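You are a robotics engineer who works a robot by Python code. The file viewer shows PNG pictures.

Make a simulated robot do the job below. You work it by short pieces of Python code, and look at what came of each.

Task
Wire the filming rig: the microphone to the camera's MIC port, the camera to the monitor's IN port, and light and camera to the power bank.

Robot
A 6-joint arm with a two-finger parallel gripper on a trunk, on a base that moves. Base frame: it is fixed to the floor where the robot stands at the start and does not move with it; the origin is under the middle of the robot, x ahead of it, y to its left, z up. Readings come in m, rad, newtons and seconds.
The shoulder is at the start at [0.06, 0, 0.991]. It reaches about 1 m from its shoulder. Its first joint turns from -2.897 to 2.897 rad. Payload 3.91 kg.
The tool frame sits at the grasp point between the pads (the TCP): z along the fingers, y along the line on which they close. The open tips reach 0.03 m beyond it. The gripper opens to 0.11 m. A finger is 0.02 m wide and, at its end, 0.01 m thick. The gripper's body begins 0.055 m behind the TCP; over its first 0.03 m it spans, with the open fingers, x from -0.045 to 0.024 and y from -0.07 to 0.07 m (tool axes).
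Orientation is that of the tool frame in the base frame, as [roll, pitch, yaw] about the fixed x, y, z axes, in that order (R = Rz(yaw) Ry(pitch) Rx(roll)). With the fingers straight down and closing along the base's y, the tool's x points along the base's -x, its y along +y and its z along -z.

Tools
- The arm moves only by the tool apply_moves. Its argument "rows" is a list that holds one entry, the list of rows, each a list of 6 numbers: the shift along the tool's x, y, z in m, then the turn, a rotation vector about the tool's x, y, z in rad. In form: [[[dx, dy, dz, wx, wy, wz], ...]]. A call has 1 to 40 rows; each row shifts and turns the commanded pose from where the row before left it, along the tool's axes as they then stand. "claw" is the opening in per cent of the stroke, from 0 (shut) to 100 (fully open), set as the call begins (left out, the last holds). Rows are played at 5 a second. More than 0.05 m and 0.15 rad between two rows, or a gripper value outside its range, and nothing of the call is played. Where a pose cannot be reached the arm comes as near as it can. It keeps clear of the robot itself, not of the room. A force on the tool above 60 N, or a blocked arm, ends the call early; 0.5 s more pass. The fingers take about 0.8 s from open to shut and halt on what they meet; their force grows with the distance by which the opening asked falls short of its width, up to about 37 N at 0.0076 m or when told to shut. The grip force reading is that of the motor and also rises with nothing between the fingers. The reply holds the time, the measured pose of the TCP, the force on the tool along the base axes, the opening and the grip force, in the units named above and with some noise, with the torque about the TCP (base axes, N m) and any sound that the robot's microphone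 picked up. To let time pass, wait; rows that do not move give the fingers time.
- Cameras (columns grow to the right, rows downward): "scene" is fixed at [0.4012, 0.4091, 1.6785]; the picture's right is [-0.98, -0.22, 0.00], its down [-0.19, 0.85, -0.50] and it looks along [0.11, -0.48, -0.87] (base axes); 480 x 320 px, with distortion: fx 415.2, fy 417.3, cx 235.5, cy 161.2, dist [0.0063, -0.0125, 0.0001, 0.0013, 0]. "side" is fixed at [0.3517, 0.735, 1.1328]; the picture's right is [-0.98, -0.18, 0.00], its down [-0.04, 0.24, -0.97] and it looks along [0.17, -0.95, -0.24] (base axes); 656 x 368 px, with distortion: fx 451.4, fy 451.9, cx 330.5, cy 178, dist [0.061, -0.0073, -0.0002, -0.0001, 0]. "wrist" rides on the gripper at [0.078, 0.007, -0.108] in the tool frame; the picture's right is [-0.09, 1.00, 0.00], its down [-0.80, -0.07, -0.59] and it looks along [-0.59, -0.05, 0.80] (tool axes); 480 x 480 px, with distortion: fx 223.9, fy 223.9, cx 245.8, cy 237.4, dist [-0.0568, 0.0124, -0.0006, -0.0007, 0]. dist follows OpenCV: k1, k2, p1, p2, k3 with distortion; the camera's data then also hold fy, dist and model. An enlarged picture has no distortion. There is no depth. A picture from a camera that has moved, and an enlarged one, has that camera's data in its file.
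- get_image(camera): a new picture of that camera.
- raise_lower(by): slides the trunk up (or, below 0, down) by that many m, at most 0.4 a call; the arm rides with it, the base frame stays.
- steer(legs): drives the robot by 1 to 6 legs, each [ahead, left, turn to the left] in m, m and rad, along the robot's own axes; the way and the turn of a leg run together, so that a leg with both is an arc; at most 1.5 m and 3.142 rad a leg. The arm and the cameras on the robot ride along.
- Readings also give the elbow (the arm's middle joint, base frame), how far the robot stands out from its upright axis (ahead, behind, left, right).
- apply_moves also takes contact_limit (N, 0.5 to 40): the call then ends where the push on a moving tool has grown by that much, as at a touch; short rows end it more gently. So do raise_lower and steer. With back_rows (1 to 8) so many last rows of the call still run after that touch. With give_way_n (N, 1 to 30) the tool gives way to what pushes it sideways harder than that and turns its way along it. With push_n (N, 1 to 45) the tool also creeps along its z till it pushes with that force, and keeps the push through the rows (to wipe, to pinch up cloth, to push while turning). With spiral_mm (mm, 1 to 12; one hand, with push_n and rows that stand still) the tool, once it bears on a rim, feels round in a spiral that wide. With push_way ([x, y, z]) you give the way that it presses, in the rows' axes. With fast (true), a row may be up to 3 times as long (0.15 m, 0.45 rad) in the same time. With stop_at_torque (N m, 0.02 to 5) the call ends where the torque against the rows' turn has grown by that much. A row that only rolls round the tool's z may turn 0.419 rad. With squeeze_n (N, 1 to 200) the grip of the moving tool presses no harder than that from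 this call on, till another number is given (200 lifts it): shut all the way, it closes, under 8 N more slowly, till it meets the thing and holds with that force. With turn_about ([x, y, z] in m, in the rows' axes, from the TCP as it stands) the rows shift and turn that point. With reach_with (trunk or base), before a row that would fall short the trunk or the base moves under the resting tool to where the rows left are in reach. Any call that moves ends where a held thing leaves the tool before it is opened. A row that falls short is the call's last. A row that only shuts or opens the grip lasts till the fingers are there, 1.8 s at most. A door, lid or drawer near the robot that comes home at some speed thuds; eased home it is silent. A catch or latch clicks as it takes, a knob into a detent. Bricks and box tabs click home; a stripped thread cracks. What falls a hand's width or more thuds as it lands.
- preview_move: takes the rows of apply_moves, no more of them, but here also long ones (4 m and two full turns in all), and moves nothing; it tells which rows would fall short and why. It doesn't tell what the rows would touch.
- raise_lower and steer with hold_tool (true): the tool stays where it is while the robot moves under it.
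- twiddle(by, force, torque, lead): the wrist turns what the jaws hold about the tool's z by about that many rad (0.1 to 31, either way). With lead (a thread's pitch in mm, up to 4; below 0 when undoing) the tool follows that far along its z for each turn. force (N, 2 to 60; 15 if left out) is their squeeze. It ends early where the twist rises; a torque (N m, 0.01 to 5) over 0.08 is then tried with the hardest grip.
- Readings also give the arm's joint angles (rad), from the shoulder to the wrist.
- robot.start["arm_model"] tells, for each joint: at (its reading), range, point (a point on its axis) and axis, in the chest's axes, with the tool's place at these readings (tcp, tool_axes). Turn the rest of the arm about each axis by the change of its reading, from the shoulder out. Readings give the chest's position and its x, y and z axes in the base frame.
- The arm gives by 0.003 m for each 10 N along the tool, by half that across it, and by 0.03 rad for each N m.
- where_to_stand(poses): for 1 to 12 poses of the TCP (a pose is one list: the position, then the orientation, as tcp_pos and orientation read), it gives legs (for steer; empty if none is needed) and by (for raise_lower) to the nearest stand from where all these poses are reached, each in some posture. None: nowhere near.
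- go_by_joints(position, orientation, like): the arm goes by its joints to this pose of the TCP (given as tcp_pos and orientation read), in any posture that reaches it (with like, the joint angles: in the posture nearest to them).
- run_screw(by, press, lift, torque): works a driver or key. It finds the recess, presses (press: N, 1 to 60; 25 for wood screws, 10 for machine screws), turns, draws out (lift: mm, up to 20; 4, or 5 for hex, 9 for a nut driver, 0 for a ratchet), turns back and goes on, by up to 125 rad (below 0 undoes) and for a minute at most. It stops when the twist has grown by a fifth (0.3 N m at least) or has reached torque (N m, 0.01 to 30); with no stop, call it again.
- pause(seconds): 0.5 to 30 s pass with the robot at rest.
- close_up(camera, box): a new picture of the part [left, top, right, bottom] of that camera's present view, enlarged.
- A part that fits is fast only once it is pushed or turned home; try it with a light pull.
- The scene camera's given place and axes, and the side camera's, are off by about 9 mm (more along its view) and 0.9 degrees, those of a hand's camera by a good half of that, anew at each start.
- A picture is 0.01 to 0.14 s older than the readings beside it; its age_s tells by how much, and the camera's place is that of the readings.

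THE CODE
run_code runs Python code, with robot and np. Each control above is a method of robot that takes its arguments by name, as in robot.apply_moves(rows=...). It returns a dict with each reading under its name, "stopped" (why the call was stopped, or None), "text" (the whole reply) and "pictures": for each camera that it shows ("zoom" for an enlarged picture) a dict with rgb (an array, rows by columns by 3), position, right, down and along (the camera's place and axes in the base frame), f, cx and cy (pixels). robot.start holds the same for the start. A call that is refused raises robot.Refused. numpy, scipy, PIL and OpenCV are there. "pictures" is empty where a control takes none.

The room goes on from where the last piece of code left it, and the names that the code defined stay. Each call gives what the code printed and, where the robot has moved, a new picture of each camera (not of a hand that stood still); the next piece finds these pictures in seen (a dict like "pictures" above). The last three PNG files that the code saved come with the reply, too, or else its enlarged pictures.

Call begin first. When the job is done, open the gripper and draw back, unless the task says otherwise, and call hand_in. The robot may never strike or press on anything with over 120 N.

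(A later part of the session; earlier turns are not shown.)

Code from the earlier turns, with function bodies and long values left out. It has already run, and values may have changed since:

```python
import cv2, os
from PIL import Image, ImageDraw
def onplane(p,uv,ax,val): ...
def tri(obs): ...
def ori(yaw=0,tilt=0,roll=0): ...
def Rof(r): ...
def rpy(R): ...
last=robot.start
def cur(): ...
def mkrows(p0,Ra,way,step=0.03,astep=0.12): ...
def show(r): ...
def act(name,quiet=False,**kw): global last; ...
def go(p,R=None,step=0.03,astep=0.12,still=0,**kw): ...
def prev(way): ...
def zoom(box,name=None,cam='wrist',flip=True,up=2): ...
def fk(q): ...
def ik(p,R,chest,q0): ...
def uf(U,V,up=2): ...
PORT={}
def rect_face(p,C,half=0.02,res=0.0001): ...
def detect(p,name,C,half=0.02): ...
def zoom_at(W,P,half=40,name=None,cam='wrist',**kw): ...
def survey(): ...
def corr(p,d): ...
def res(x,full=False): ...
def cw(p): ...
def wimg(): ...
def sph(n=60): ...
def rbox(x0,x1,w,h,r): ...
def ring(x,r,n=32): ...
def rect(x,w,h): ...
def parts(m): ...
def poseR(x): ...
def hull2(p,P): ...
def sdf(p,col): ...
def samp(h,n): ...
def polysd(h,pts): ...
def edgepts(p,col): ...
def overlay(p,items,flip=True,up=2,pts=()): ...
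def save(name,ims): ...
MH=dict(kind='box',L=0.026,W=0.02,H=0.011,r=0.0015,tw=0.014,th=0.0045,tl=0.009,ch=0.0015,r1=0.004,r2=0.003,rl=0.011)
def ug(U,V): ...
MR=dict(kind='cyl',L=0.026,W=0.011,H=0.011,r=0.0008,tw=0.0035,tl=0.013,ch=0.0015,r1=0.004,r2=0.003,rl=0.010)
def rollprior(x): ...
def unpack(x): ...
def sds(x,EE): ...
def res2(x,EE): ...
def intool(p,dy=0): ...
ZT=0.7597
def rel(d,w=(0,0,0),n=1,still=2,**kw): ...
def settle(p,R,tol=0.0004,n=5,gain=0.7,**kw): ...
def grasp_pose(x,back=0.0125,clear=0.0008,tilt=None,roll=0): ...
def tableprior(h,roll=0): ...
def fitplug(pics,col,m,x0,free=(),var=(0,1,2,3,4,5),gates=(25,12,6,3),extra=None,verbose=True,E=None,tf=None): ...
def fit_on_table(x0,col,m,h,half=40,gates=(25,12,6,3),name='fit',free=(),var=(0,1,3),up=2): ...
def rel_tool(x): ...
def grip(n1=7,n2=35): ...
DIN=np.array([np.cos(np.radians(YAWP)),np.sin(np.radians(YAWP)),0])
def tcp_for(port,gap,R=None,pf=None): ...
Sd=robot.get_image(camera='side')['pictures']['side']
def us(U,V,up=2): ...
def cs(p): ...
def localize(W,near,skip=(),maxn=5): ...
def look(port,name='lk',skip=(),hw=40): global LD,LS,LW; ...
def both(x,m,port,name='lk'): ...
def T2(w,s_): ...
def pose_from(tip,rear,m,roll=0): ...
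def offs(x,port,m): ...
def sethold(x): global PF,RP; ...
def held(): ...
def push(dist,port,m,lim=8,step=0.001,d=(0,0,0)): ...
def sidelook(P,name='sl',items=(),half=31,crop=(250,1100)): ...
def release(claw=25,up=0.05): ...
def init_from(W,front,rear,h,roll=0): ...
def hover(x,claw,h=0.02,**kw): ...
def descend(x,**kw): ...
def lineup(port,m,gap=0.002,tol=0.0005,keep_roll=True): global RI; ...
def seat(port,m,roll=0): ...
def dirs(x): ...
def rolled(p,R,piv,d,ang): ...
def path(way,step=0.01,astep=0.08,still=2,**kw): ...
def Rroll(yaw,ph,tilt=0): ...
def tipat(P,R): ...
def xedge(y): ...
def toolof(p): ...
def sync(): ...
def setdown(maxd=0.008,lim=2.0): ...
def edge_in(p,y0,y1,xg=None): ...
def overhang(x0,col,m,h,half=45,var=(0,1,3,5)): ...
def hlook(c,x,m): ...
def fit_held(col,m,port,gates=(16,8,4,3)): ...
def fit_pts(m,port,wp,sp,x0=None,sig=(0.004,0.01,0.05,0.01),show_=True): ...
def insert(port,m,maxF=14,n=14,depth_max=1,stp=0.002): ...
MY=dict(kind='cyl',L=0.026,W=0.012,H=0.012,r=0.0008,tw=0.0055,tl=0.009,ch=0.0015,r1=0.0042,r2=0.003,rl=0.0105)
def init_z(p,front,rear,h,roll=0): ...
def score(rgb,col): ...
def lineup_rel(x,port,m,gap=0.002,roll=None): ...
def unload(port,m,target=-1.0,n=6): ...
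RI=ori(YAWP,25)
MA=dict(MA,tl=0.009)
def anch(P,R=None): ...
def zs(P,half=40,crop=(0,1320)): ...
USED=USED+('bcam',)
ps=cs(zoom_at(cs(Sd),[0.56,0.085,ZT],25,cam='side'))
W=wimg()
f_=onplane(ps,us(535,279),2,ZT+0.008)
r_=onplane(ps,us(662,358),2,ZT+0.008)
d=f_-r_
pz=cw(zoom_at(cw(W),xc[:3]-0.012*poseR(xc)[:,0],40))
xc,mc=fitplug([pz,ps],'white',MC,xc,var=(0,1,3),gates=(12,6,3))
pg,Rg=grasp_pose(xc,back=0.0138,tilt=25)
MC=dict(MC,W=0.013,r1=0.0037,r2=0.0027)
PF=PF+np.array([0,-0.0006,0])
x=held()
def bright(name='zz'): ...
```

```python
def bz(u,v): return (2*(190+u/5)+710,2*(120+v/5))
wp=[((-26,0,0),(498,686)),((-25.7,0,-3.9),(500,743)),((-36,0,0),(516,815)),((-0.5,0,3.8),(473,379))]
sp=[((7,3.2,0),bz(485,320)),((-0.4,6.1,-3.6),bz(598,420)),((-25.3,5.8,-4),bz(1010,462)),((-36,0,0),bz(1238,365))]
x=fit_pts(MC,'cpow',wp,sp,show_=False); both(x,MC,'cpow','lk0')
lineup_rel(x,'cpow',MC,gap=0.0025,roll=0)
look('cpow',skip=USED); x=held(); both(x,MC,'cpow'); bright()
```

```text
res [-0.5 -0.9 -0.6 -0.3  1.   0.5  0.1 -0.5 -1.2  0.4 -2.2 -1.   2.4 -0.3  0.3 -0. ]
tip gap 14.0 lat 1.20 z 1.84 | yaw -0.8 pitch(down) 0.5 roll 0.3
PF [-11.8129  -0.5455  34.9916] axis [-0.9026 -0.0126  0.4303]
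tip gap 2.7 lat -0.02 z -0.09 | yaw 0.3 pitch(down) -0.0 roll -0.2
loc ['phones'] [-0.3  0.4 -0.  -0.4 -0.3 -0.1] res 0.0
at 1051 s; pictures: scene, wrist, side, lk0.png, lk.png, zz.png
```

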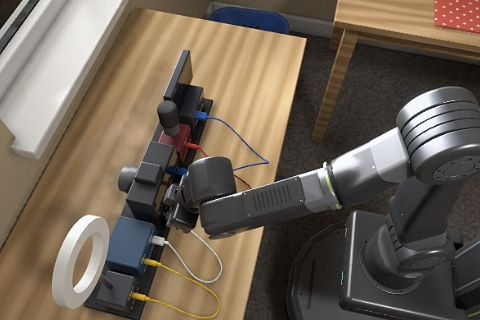

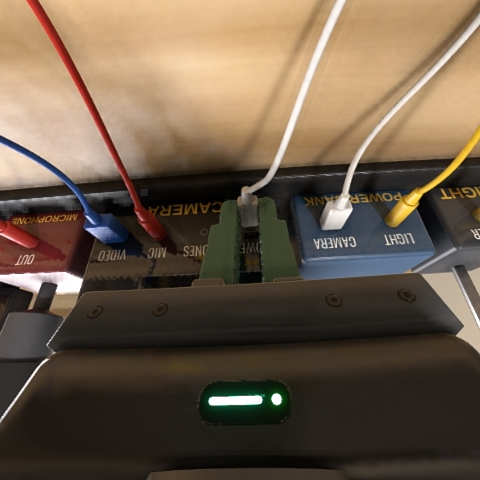

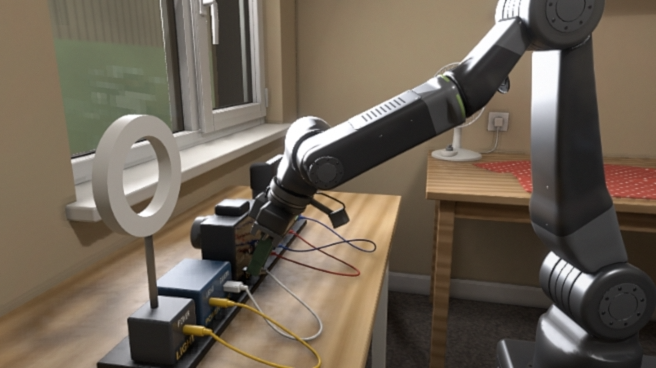

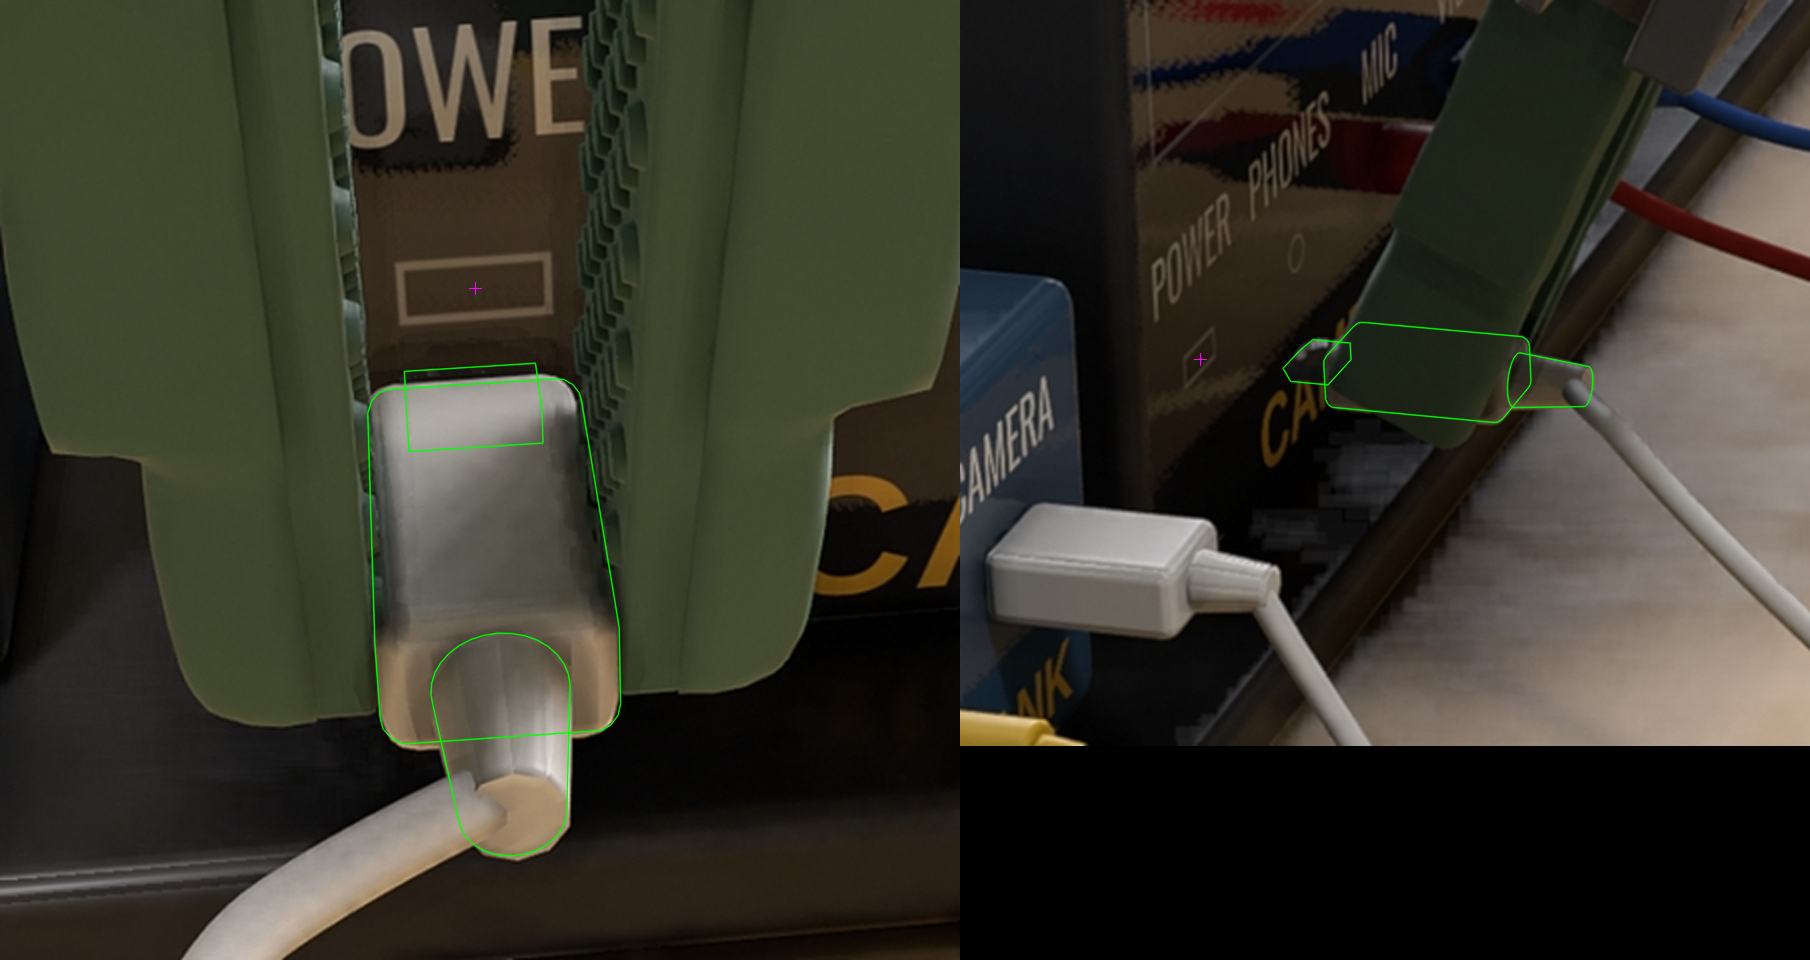

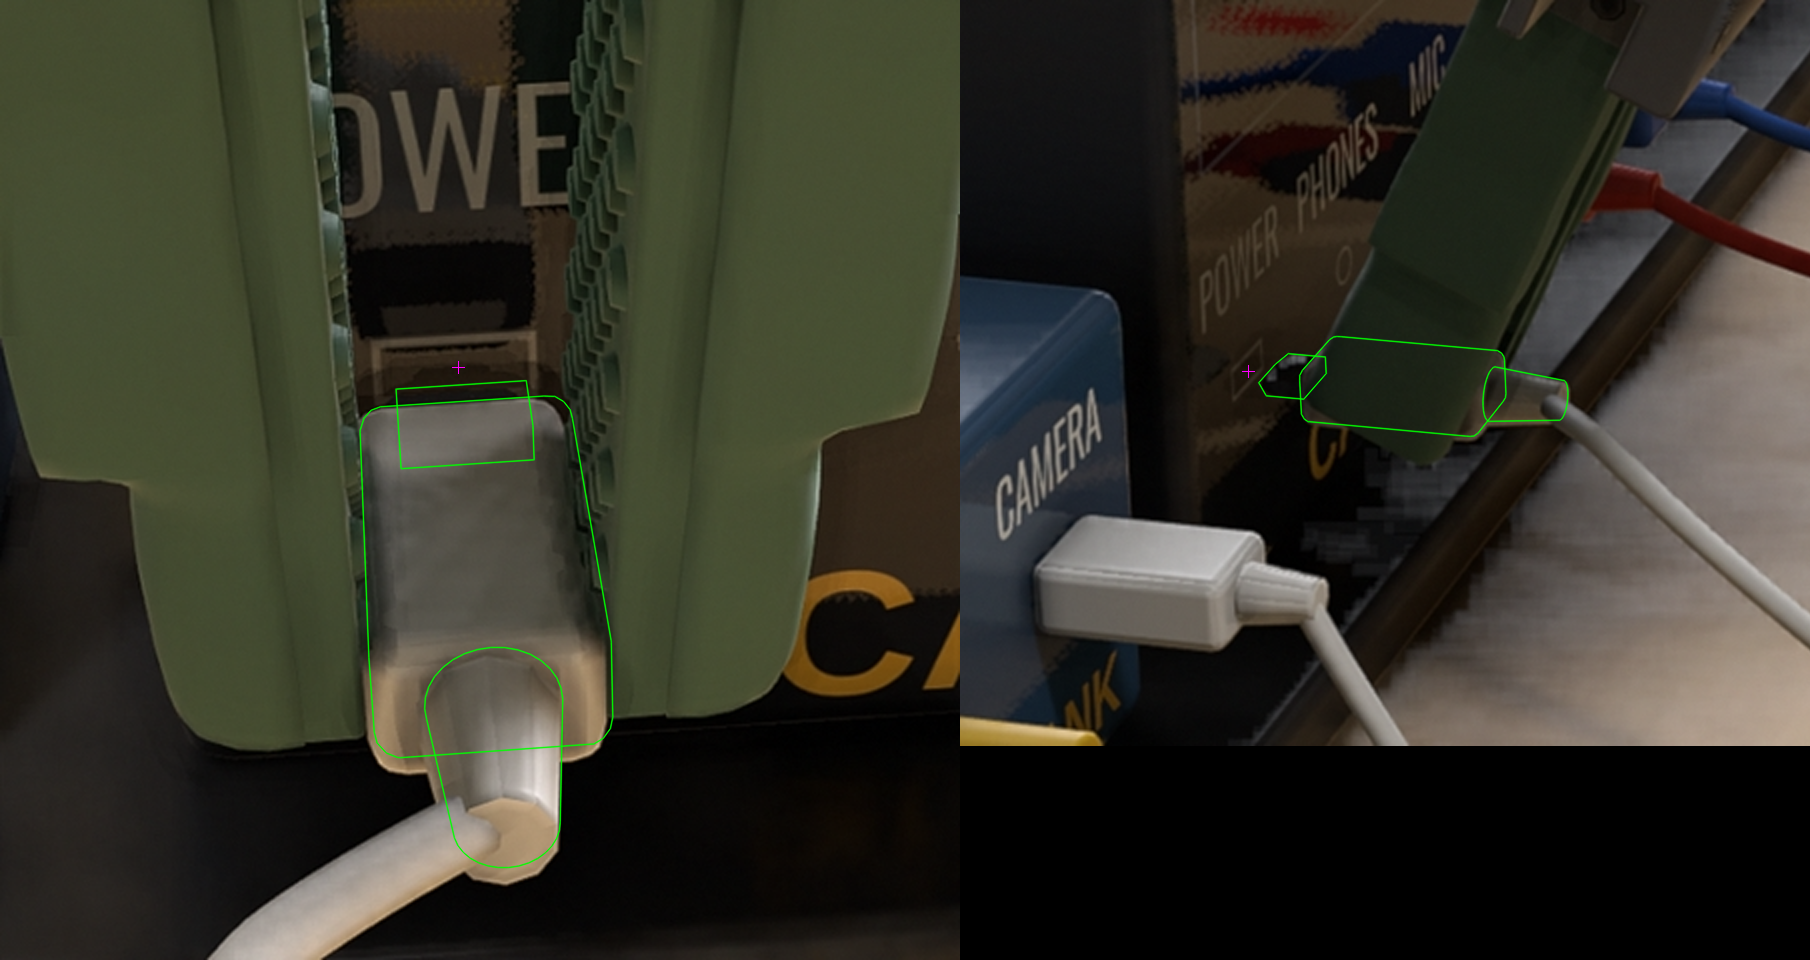

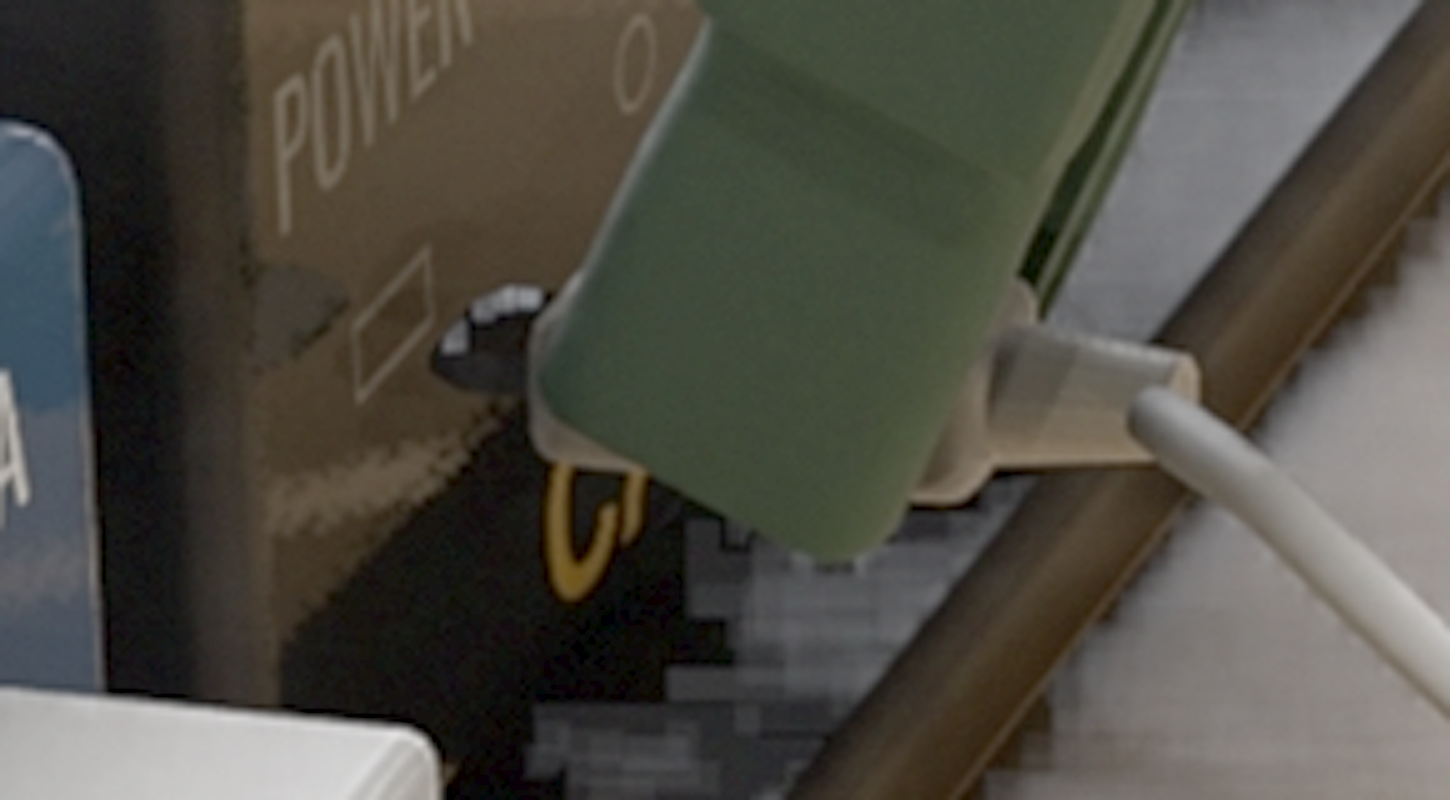

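```python
wp=[((-26,0,0),(486,710)),((-25.7,0,-3.9),(488,767)),((-36,0,0),(505,839)),((-0.5,0,3.8),(461,403))]
sp=[((7,3.2,0),bz(431,361)),((-0.4,6.1,-3.6),bz(541,461)),((-25.3,5.8,-4),bz(953,504)),((-36,0,0),bz(1181,405))]
x=fit_pts(MC,'cpow',wp,sp,show_=False); sethold(x)
tip=x[:3]+poseR(x)[:,0]*MC['tl']; e=PORT['cpow']-tip; e-= (e@DIN)*DIN; print(e)
push(0.002,'cpow',MC,lim=5,d=e)
look('cpow',skip=USED+('cpow',)); x=held(); both(x,MC,'cpow'); bright()
```

```text
res [-0.6 -0.6 -0.7  0.1  1.3  0.8 -0.2 -0.5 -1.4  0.4 -1.7 -0.9  2.7 -0.3  0.4  0.7]
tip gap 3.1 lat 0.12 z -0.28 | yaw 0.0 pitch(down) -0.1 roll -0.2
PF [-11.3466  -0.3618  34.9948] axis [-0.9035 -0.0174  0.4283]
[-0.     -0.0001  0.0003]
stop: stopped in row 2: the force on F [0.0, 0.2, -0.3] mean [-0.11, 0.18, 0.14] T [-0.01, 0.03, 0.0] [] tip gap 1.5 lat -0.04 z 1.02 | yaw 0.0 pitch(down) -0.1 roll -0.2
loc ['phones'] [-0.3  0.4 -0.  -0.4 -0.3 -0.1] res 0.0
at 1053 s; pictures: scene, wrist, side, lk.png, zz.png
```

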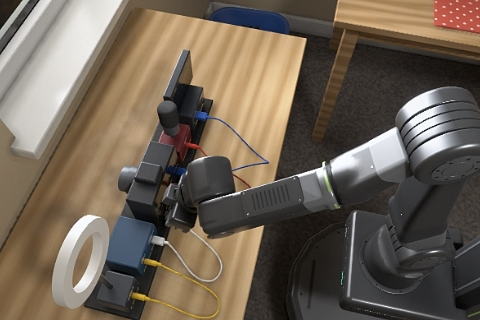

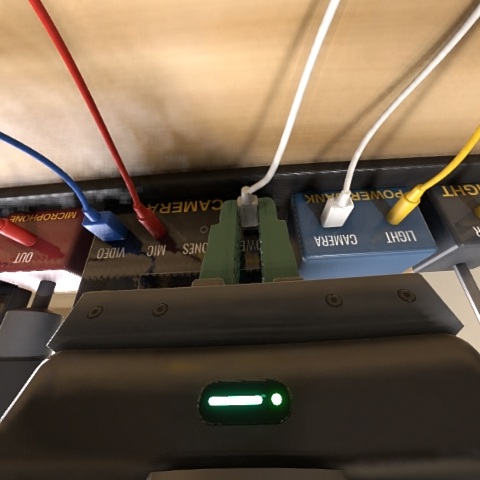

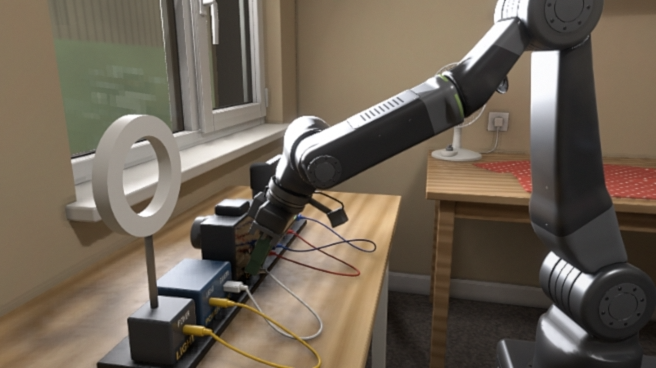

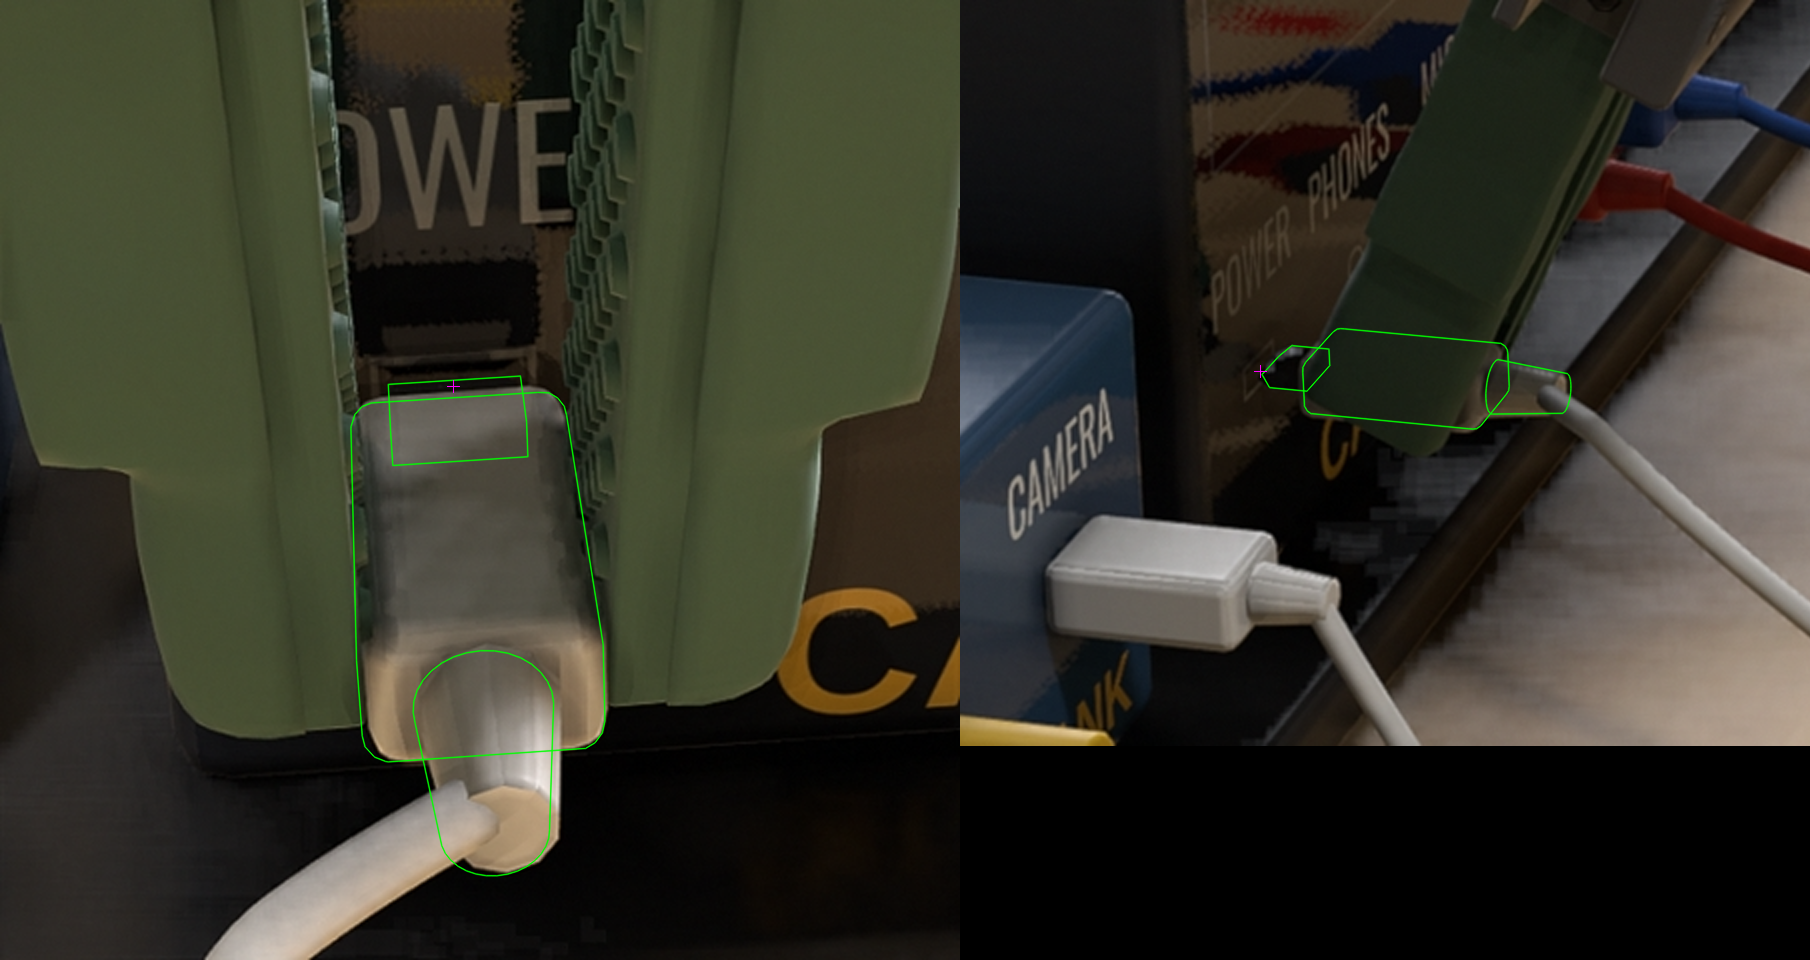

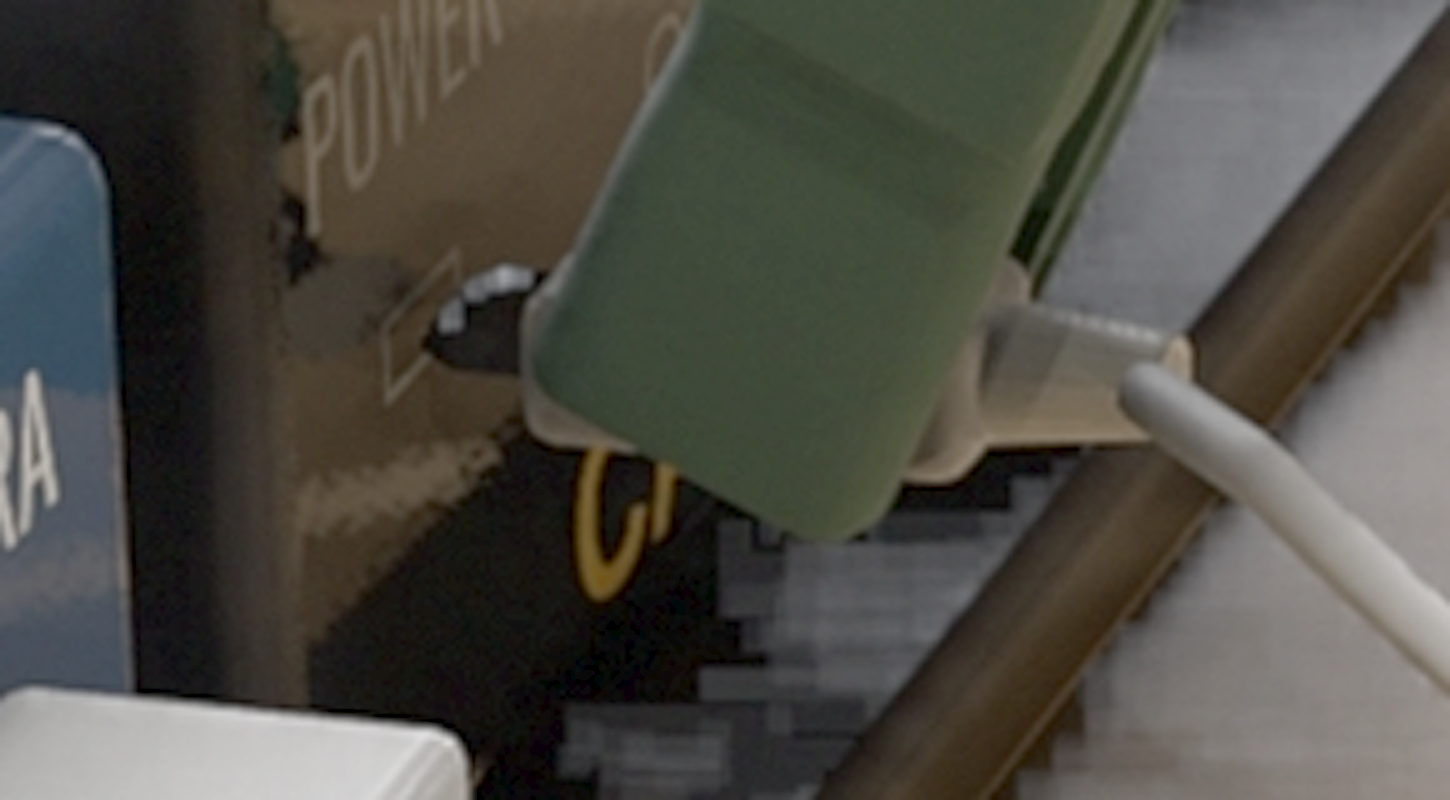

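```python
wp=[((-26,0,0),(486,698)),((-25.7,0,-3.9),(488,755)),((-36,0,0),(505,827)),((-0.5,0,3.8),(461,391))]
sp=[((7,3.2,0),bz(424,340)),((-0.4,6.1,-3.6),bz(533,440)),((-25.3,5.8,-4),bz(944,483)),((-36,0,0),bz(1172,384))]
x=fit_pts(MC,'cpow',wp,sp,show_=False); sethold(x)
tip=x[:3]+poseR(x)[:,0]*MC['tl']; e=PORT['cpow']-tip; e-= (e@DIN)*DIN; print(e)
r=rel(e,n=2,still=3,quiet=True); sync(); offs(held(),'cpow',MC)
for i in range(3):
    r=push(0.001,'cpow',MC,lim=5,step=0.0005); print(r['stopped'])
    if r['stopped'] or np.linalg.norm(last['mean force'])>5: break
look('cpow',skip=USED+('cpow',)); x=held(); both(x,MC,'cpow'); bright()
```

```text
res [-0.5 -1.1 -0.7 -0.6  1.5  0.2 -0.4 -0.7 -1.7  0.4 -1.9 -1.1  2.5 -0.9  0.  -0.1]
tip gap 0.7 lat -0.44 z 0.50 | yaw -0.2 pitch(down) 0.2 roll -0.3
PF [-11.8753  -0.7539  35.7784] axis [-0.9011 -0.0205  0.4332]
[ 0.      0.0004 -0.0005]
tip gap 1.4 lat -1.26 z -0.30 | yaw -0.2 pitch(down) 0.2 roll -0.3
stop:  F [-0.7, -0.3, -1.0] mean [-0.69, -0.66, -1.16] T [-0.01, 0.04, -0.02] [] tip gap -0.2 lat 0.08 z -1.00 | yaw -0.3 pitch(down) 0.2 roll -0.3
None
stop:  F [-1.9, -0.7, -0.5] mean [-1.34, -0.37, -1.14] T [-0.04, 0.04, -0.02] [] tip gap -0.5 lat 0.29 z -0.96 | yaw -0.3 pitch(down) 0.3 roll -0.3
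None
stop:  F [-3.0, -0.7, -0.5] mean [-2.95, -0.99, -1.05] T [-0.01, 0.12, 0.0] [] tip gap -1.3 lat 0.35 z -0.66 | yaw -0.3 pitch(down) 0.5 roll -0.2
None
loc ['phones'] [ 0.1 -0.4 -0.   0.4  0.1  0.1] res 0.0
at 1058 s; pictures: scene, wrist, side, lk.png, zz.png
```

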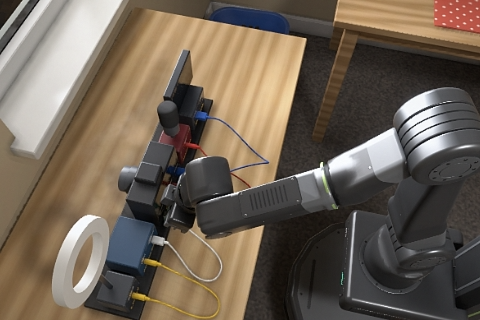

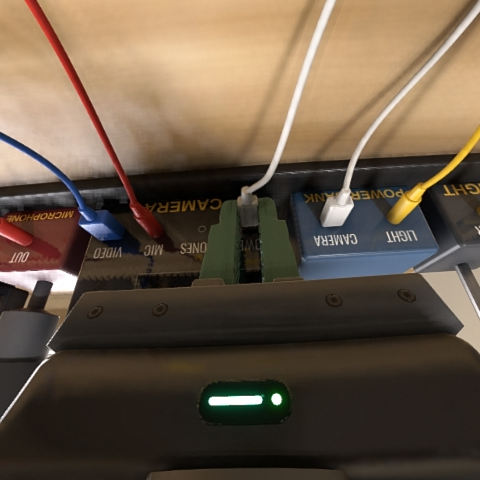

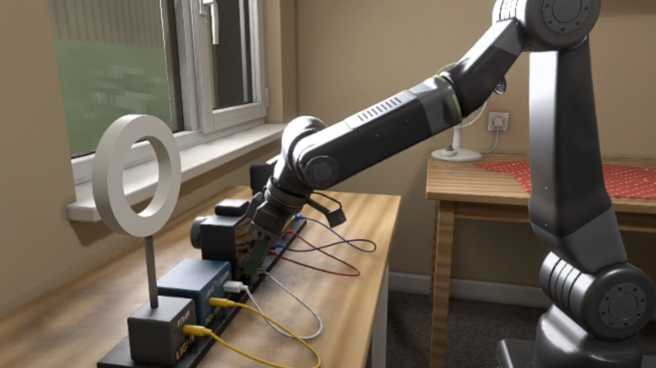

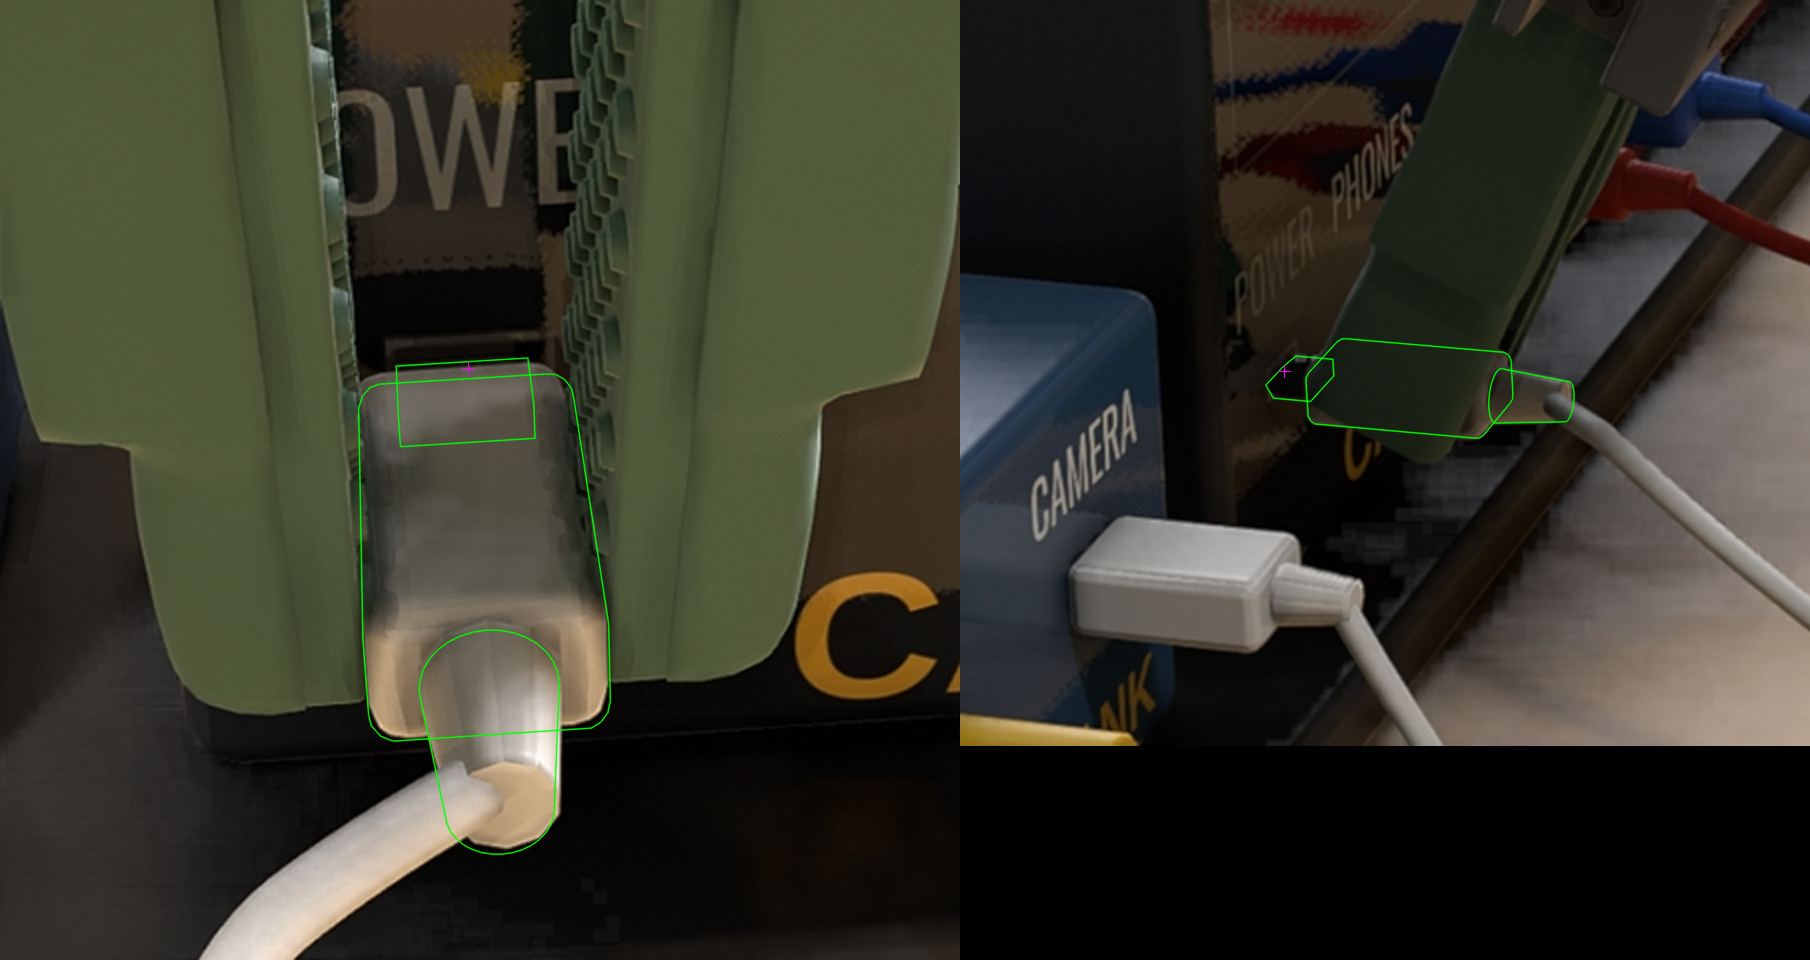

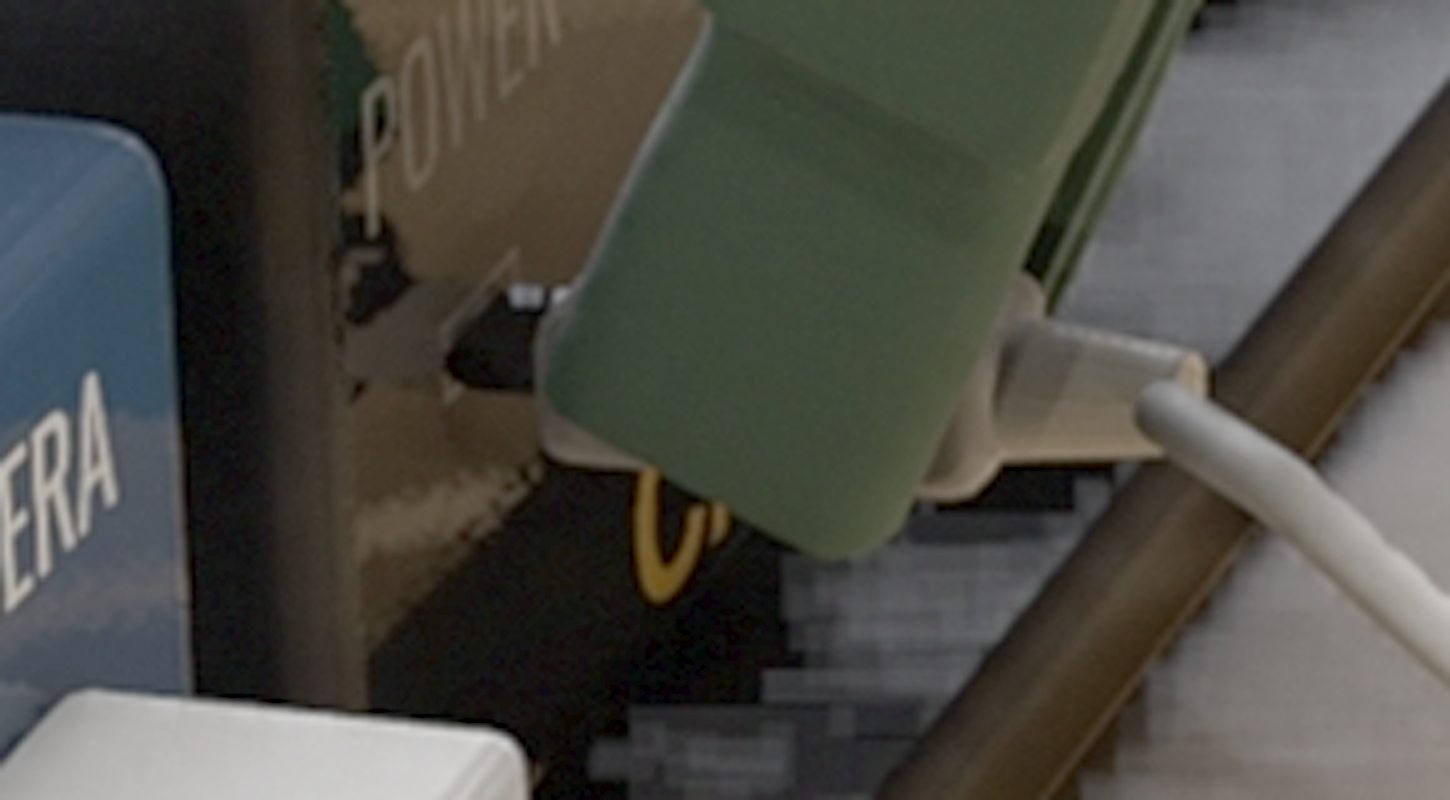

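```python
insert('cpow',MC,maxF=14,stp=0.0015)
sidelook(PORT['cpow']-0.015*DIN,'sl',[seat('cpow',MC)])
```

```text
stop:  F [-7.5, -0.2, -1.0] mean [-6.35, -0.09, -0.31] T [0.02, 0.19, -0.03] [] tip gap -2.3 lat -0.49 z -0.49 | yaw -0.4 pitch(down) 0.7 roll -0.3
stop:  F [-6.7, -0.3, 0.1] mean [-7.29, -0.2, -0.45] T [0.01, 0.21, -0.03] [] tip gap -3.5 lat -0.62 z 0.44 | yaw -0.4 pitch(down) 0.8 roll -0.3
stop:  F [-9.7, -0.1, -0.5] mean [-8.91, 0.26, -0.56] T [0.0, 0.23, -0.03] [] tip gap -4.2 lat -0.34 z -0.63 | yaw -0.2 pitch(down) 0.9 roll -0.3
stop:  F [-10.1, -0.2, 0.0] mean [-10.3, -0.26, -0.3] T [-0.01, 0.26, 0.0] [] tip gap -4.6 lat -1.29 z -0.13 | yaw -0.4 pitch(down) 0.9 roll -0.3
stop:  F [-8.0, -1.1, -1.3] mean [-8.11, -0.78, -0.95] T [-0.06, 0.24, -0.05] ['heard: snap'] tip gap -7.4 lat -0.82 z -0.76 | yaw -0.4 pitch(down) 0.8 roll -0.3
stop:  F [-11.8, -0.2, -1.9] mean [-11.08, -0.66, -1.66] T [-0.03, 0.33, -0.08] [] tip gap -8.6 lat -0.83 z -0.46 | yaw -0.4 pitch(down) 1.0 roll -0.3
stop:  F [-15.1, -0.6, -1.9] mean [-15.39, -0.46, -1.38] T [-0.04, 0.45, -0.05] [] tip gap -8.7 lat -0.73 z -0.46 | yaw -0.2 pitch(down) 1.1 roll -0.3
snap True
at 1066 s; pictures: scene, wrist, side, sl.png
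```

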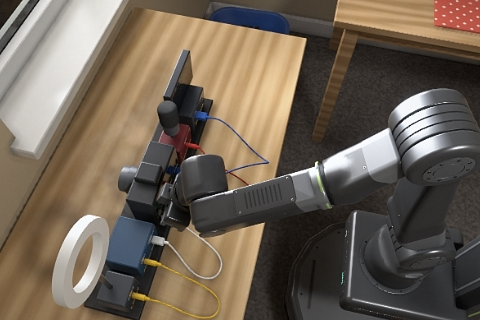

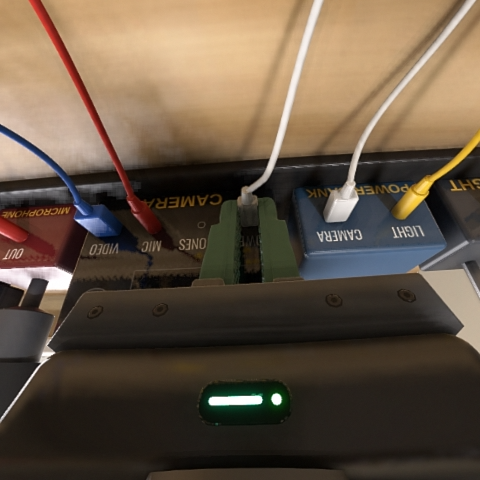

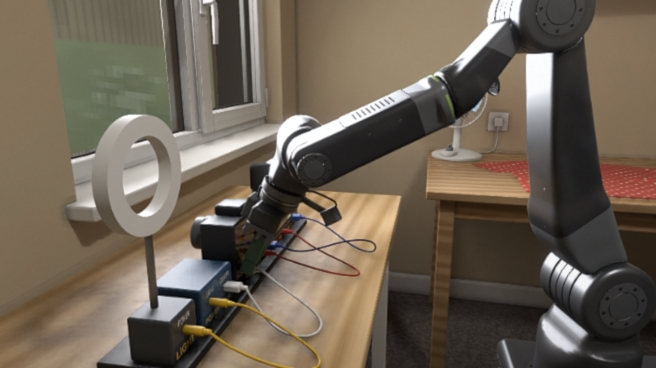

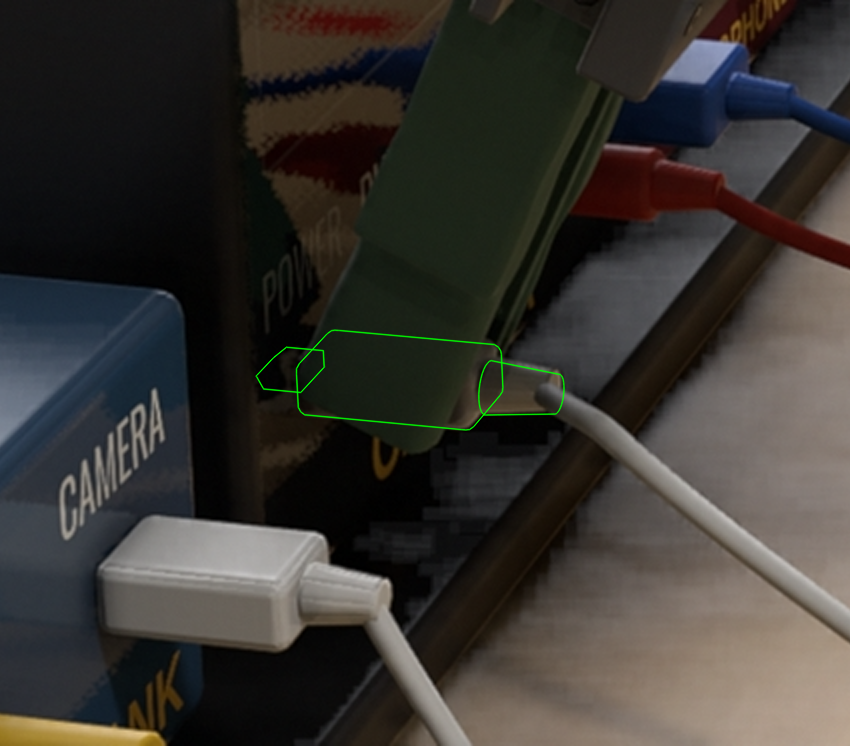

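```python
unload('cpow',MC)
unload('cpow',MC,target=2.5,n=4); offs(held(),'cpow',MC); print([l for l in last['text'].split('\n') if 'heard' in l])
sidelook(PORT['cpow']-0.015*DIN,'pull',[seat('cpow',MC)])
unload('cpow',MC,target=-9,n=4); offs(held(),'cpow',MC)
unload('cpow',MC)
release(claw=22,up=0.05); USED=USED+('cpow',)
sidelook(PORT['cpow']-0.015*DIN,'sl',[seat('cpow',MC),seat('bcam',MA)])
```

```text
unloaded [-1.77, -0.27, 1.1]
unloaded [3.47, -1.86, -0.74]
tip gap -8.6 lat -0.91 z -0.36 | yaw -0.4 pitch(down) 0.1 roll -0.4
[]
unloaded [-9.57, -0.31, -0.86]
tip gap -8.6 lat -0.88 z -0.42 | yaw -0.4 pitch(down) 0.9 roll -0.4
unloaded [-1.69, -0.74, 1.77]
t 1080.6 p [0.599, 0.0742, 0.8314] o [-3.135, 0.442, 3.133] F [-0.1, -1.0, -0.4] T [0.0, 0.0, -0.01] w 0.0237 ff 0.1 stop None
t 1082.8 p [0.5768, 0.0765, 0.8754] o [-3.135, 0.442, 3.133] F [-0.1, -0.4, -0.5] T [0.04, 0.04, 0.0] w 0.0237 ff 0.1 stop None
at 1083 s; pictures: scene, wrist, side, pull.png, sl.png
```

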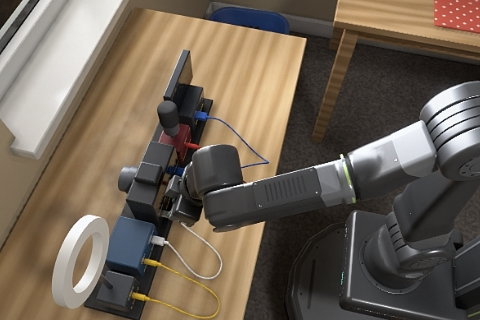

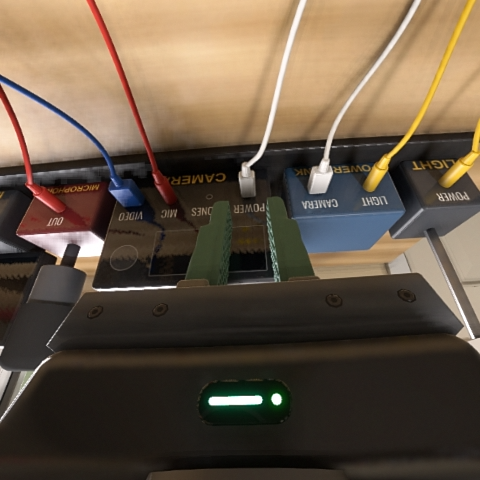

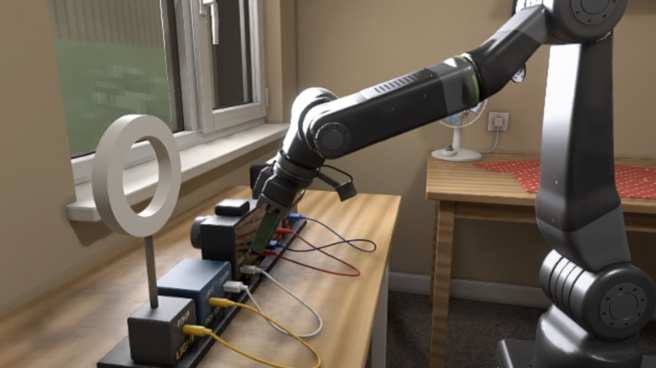

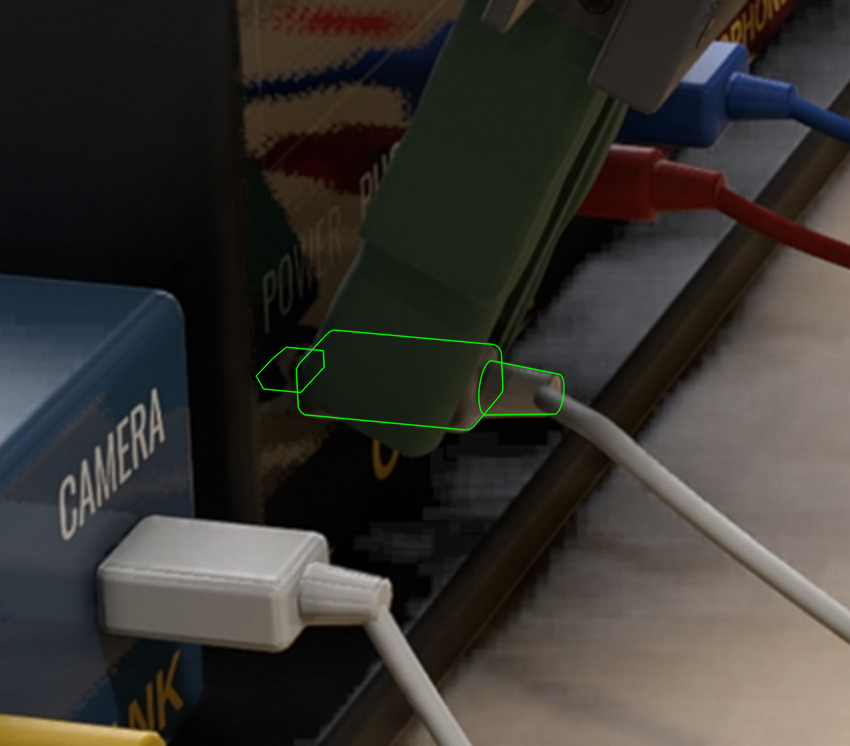

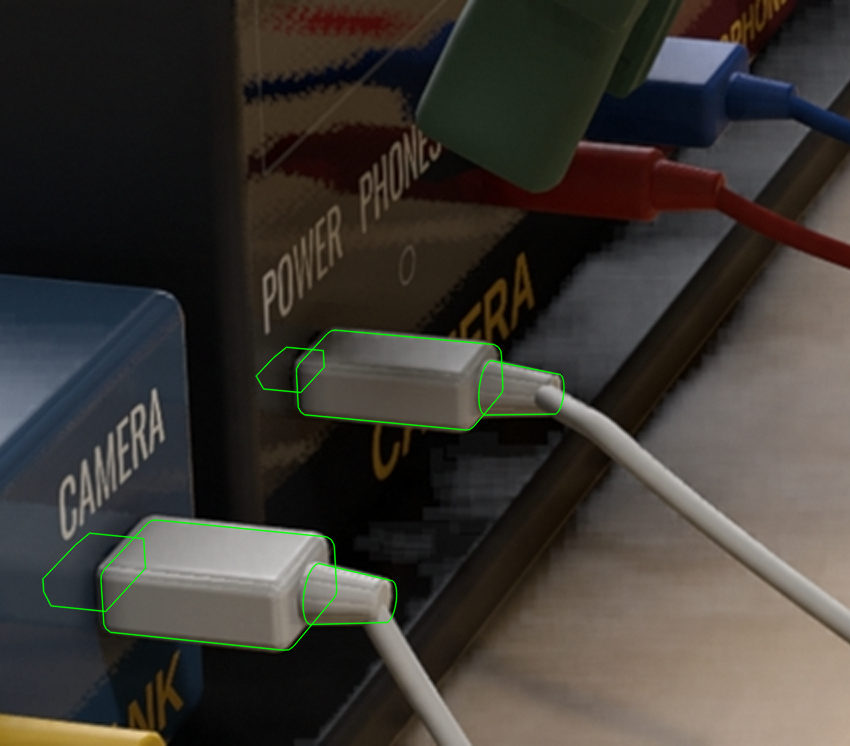

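```python
path([([0.54,0.06,0.94],RI)],step=0.015,still=0,quiet=True)
act('raise_lower',by=0.12,quiet=True)
path([([0.56,0.0,1.02],ori(0,10))],step=0.02,still=3,claw=100)
act('pause',seconds=3)
ims=[]
for port,m in [('light',MY),('blight',MY),('bcam',MA),('cpow',MC),('mic',MR),('video',MH),('mout',MR),('mon_in',MH)]:
    p=cs(zoom_at(cs(Sd),PORT[port]-0.012*DIN,22,cam='side'))
    im=overlay(p,[seat(port,m)],flip=False,up=1)[:,100:560].copy()
    cv2.putText(im,port,(8,24),cv2.FONT_HERSHEY_SIMPLEX,0.8,(255,255,0),2); ims.append(im)
Image.fromarray(np.vstack([np.hstack(ims[:4]),np.hstack(ims[4:])])).save('all.png')
W=wimg()
a=zoom_at(cw(W),PORT['bcam']+[0,0.02,0],95); b=zoom_at(cw(W),PORT['mout']+[0,-0.01,0],105)
save('labels',[overlay(a,[]),overlay(b,[])])
z=zoom([40,30,320,320],'zc','scene')
```

```text
t 1088.2 p [0.5607, -0.001, 1.0209] o [3.136, 0.176, 3.141] F [-0.4, 0.2, 0.2] T [-0.01, 0.03, -0.01] w 0.11 ff 0.0 stop None
t 1091.2 p [0.5607, -0.0009, 1.0211] o [3.136, 0.176, 3.141] F [-0.7, -0.3, 0.6] T [-0.02, 0.0, 0.04] w 0.11 ff 0.0 stop None
at 1091 s; pictures: scene, wrist, side, all.png, labels.png, zc.png
```

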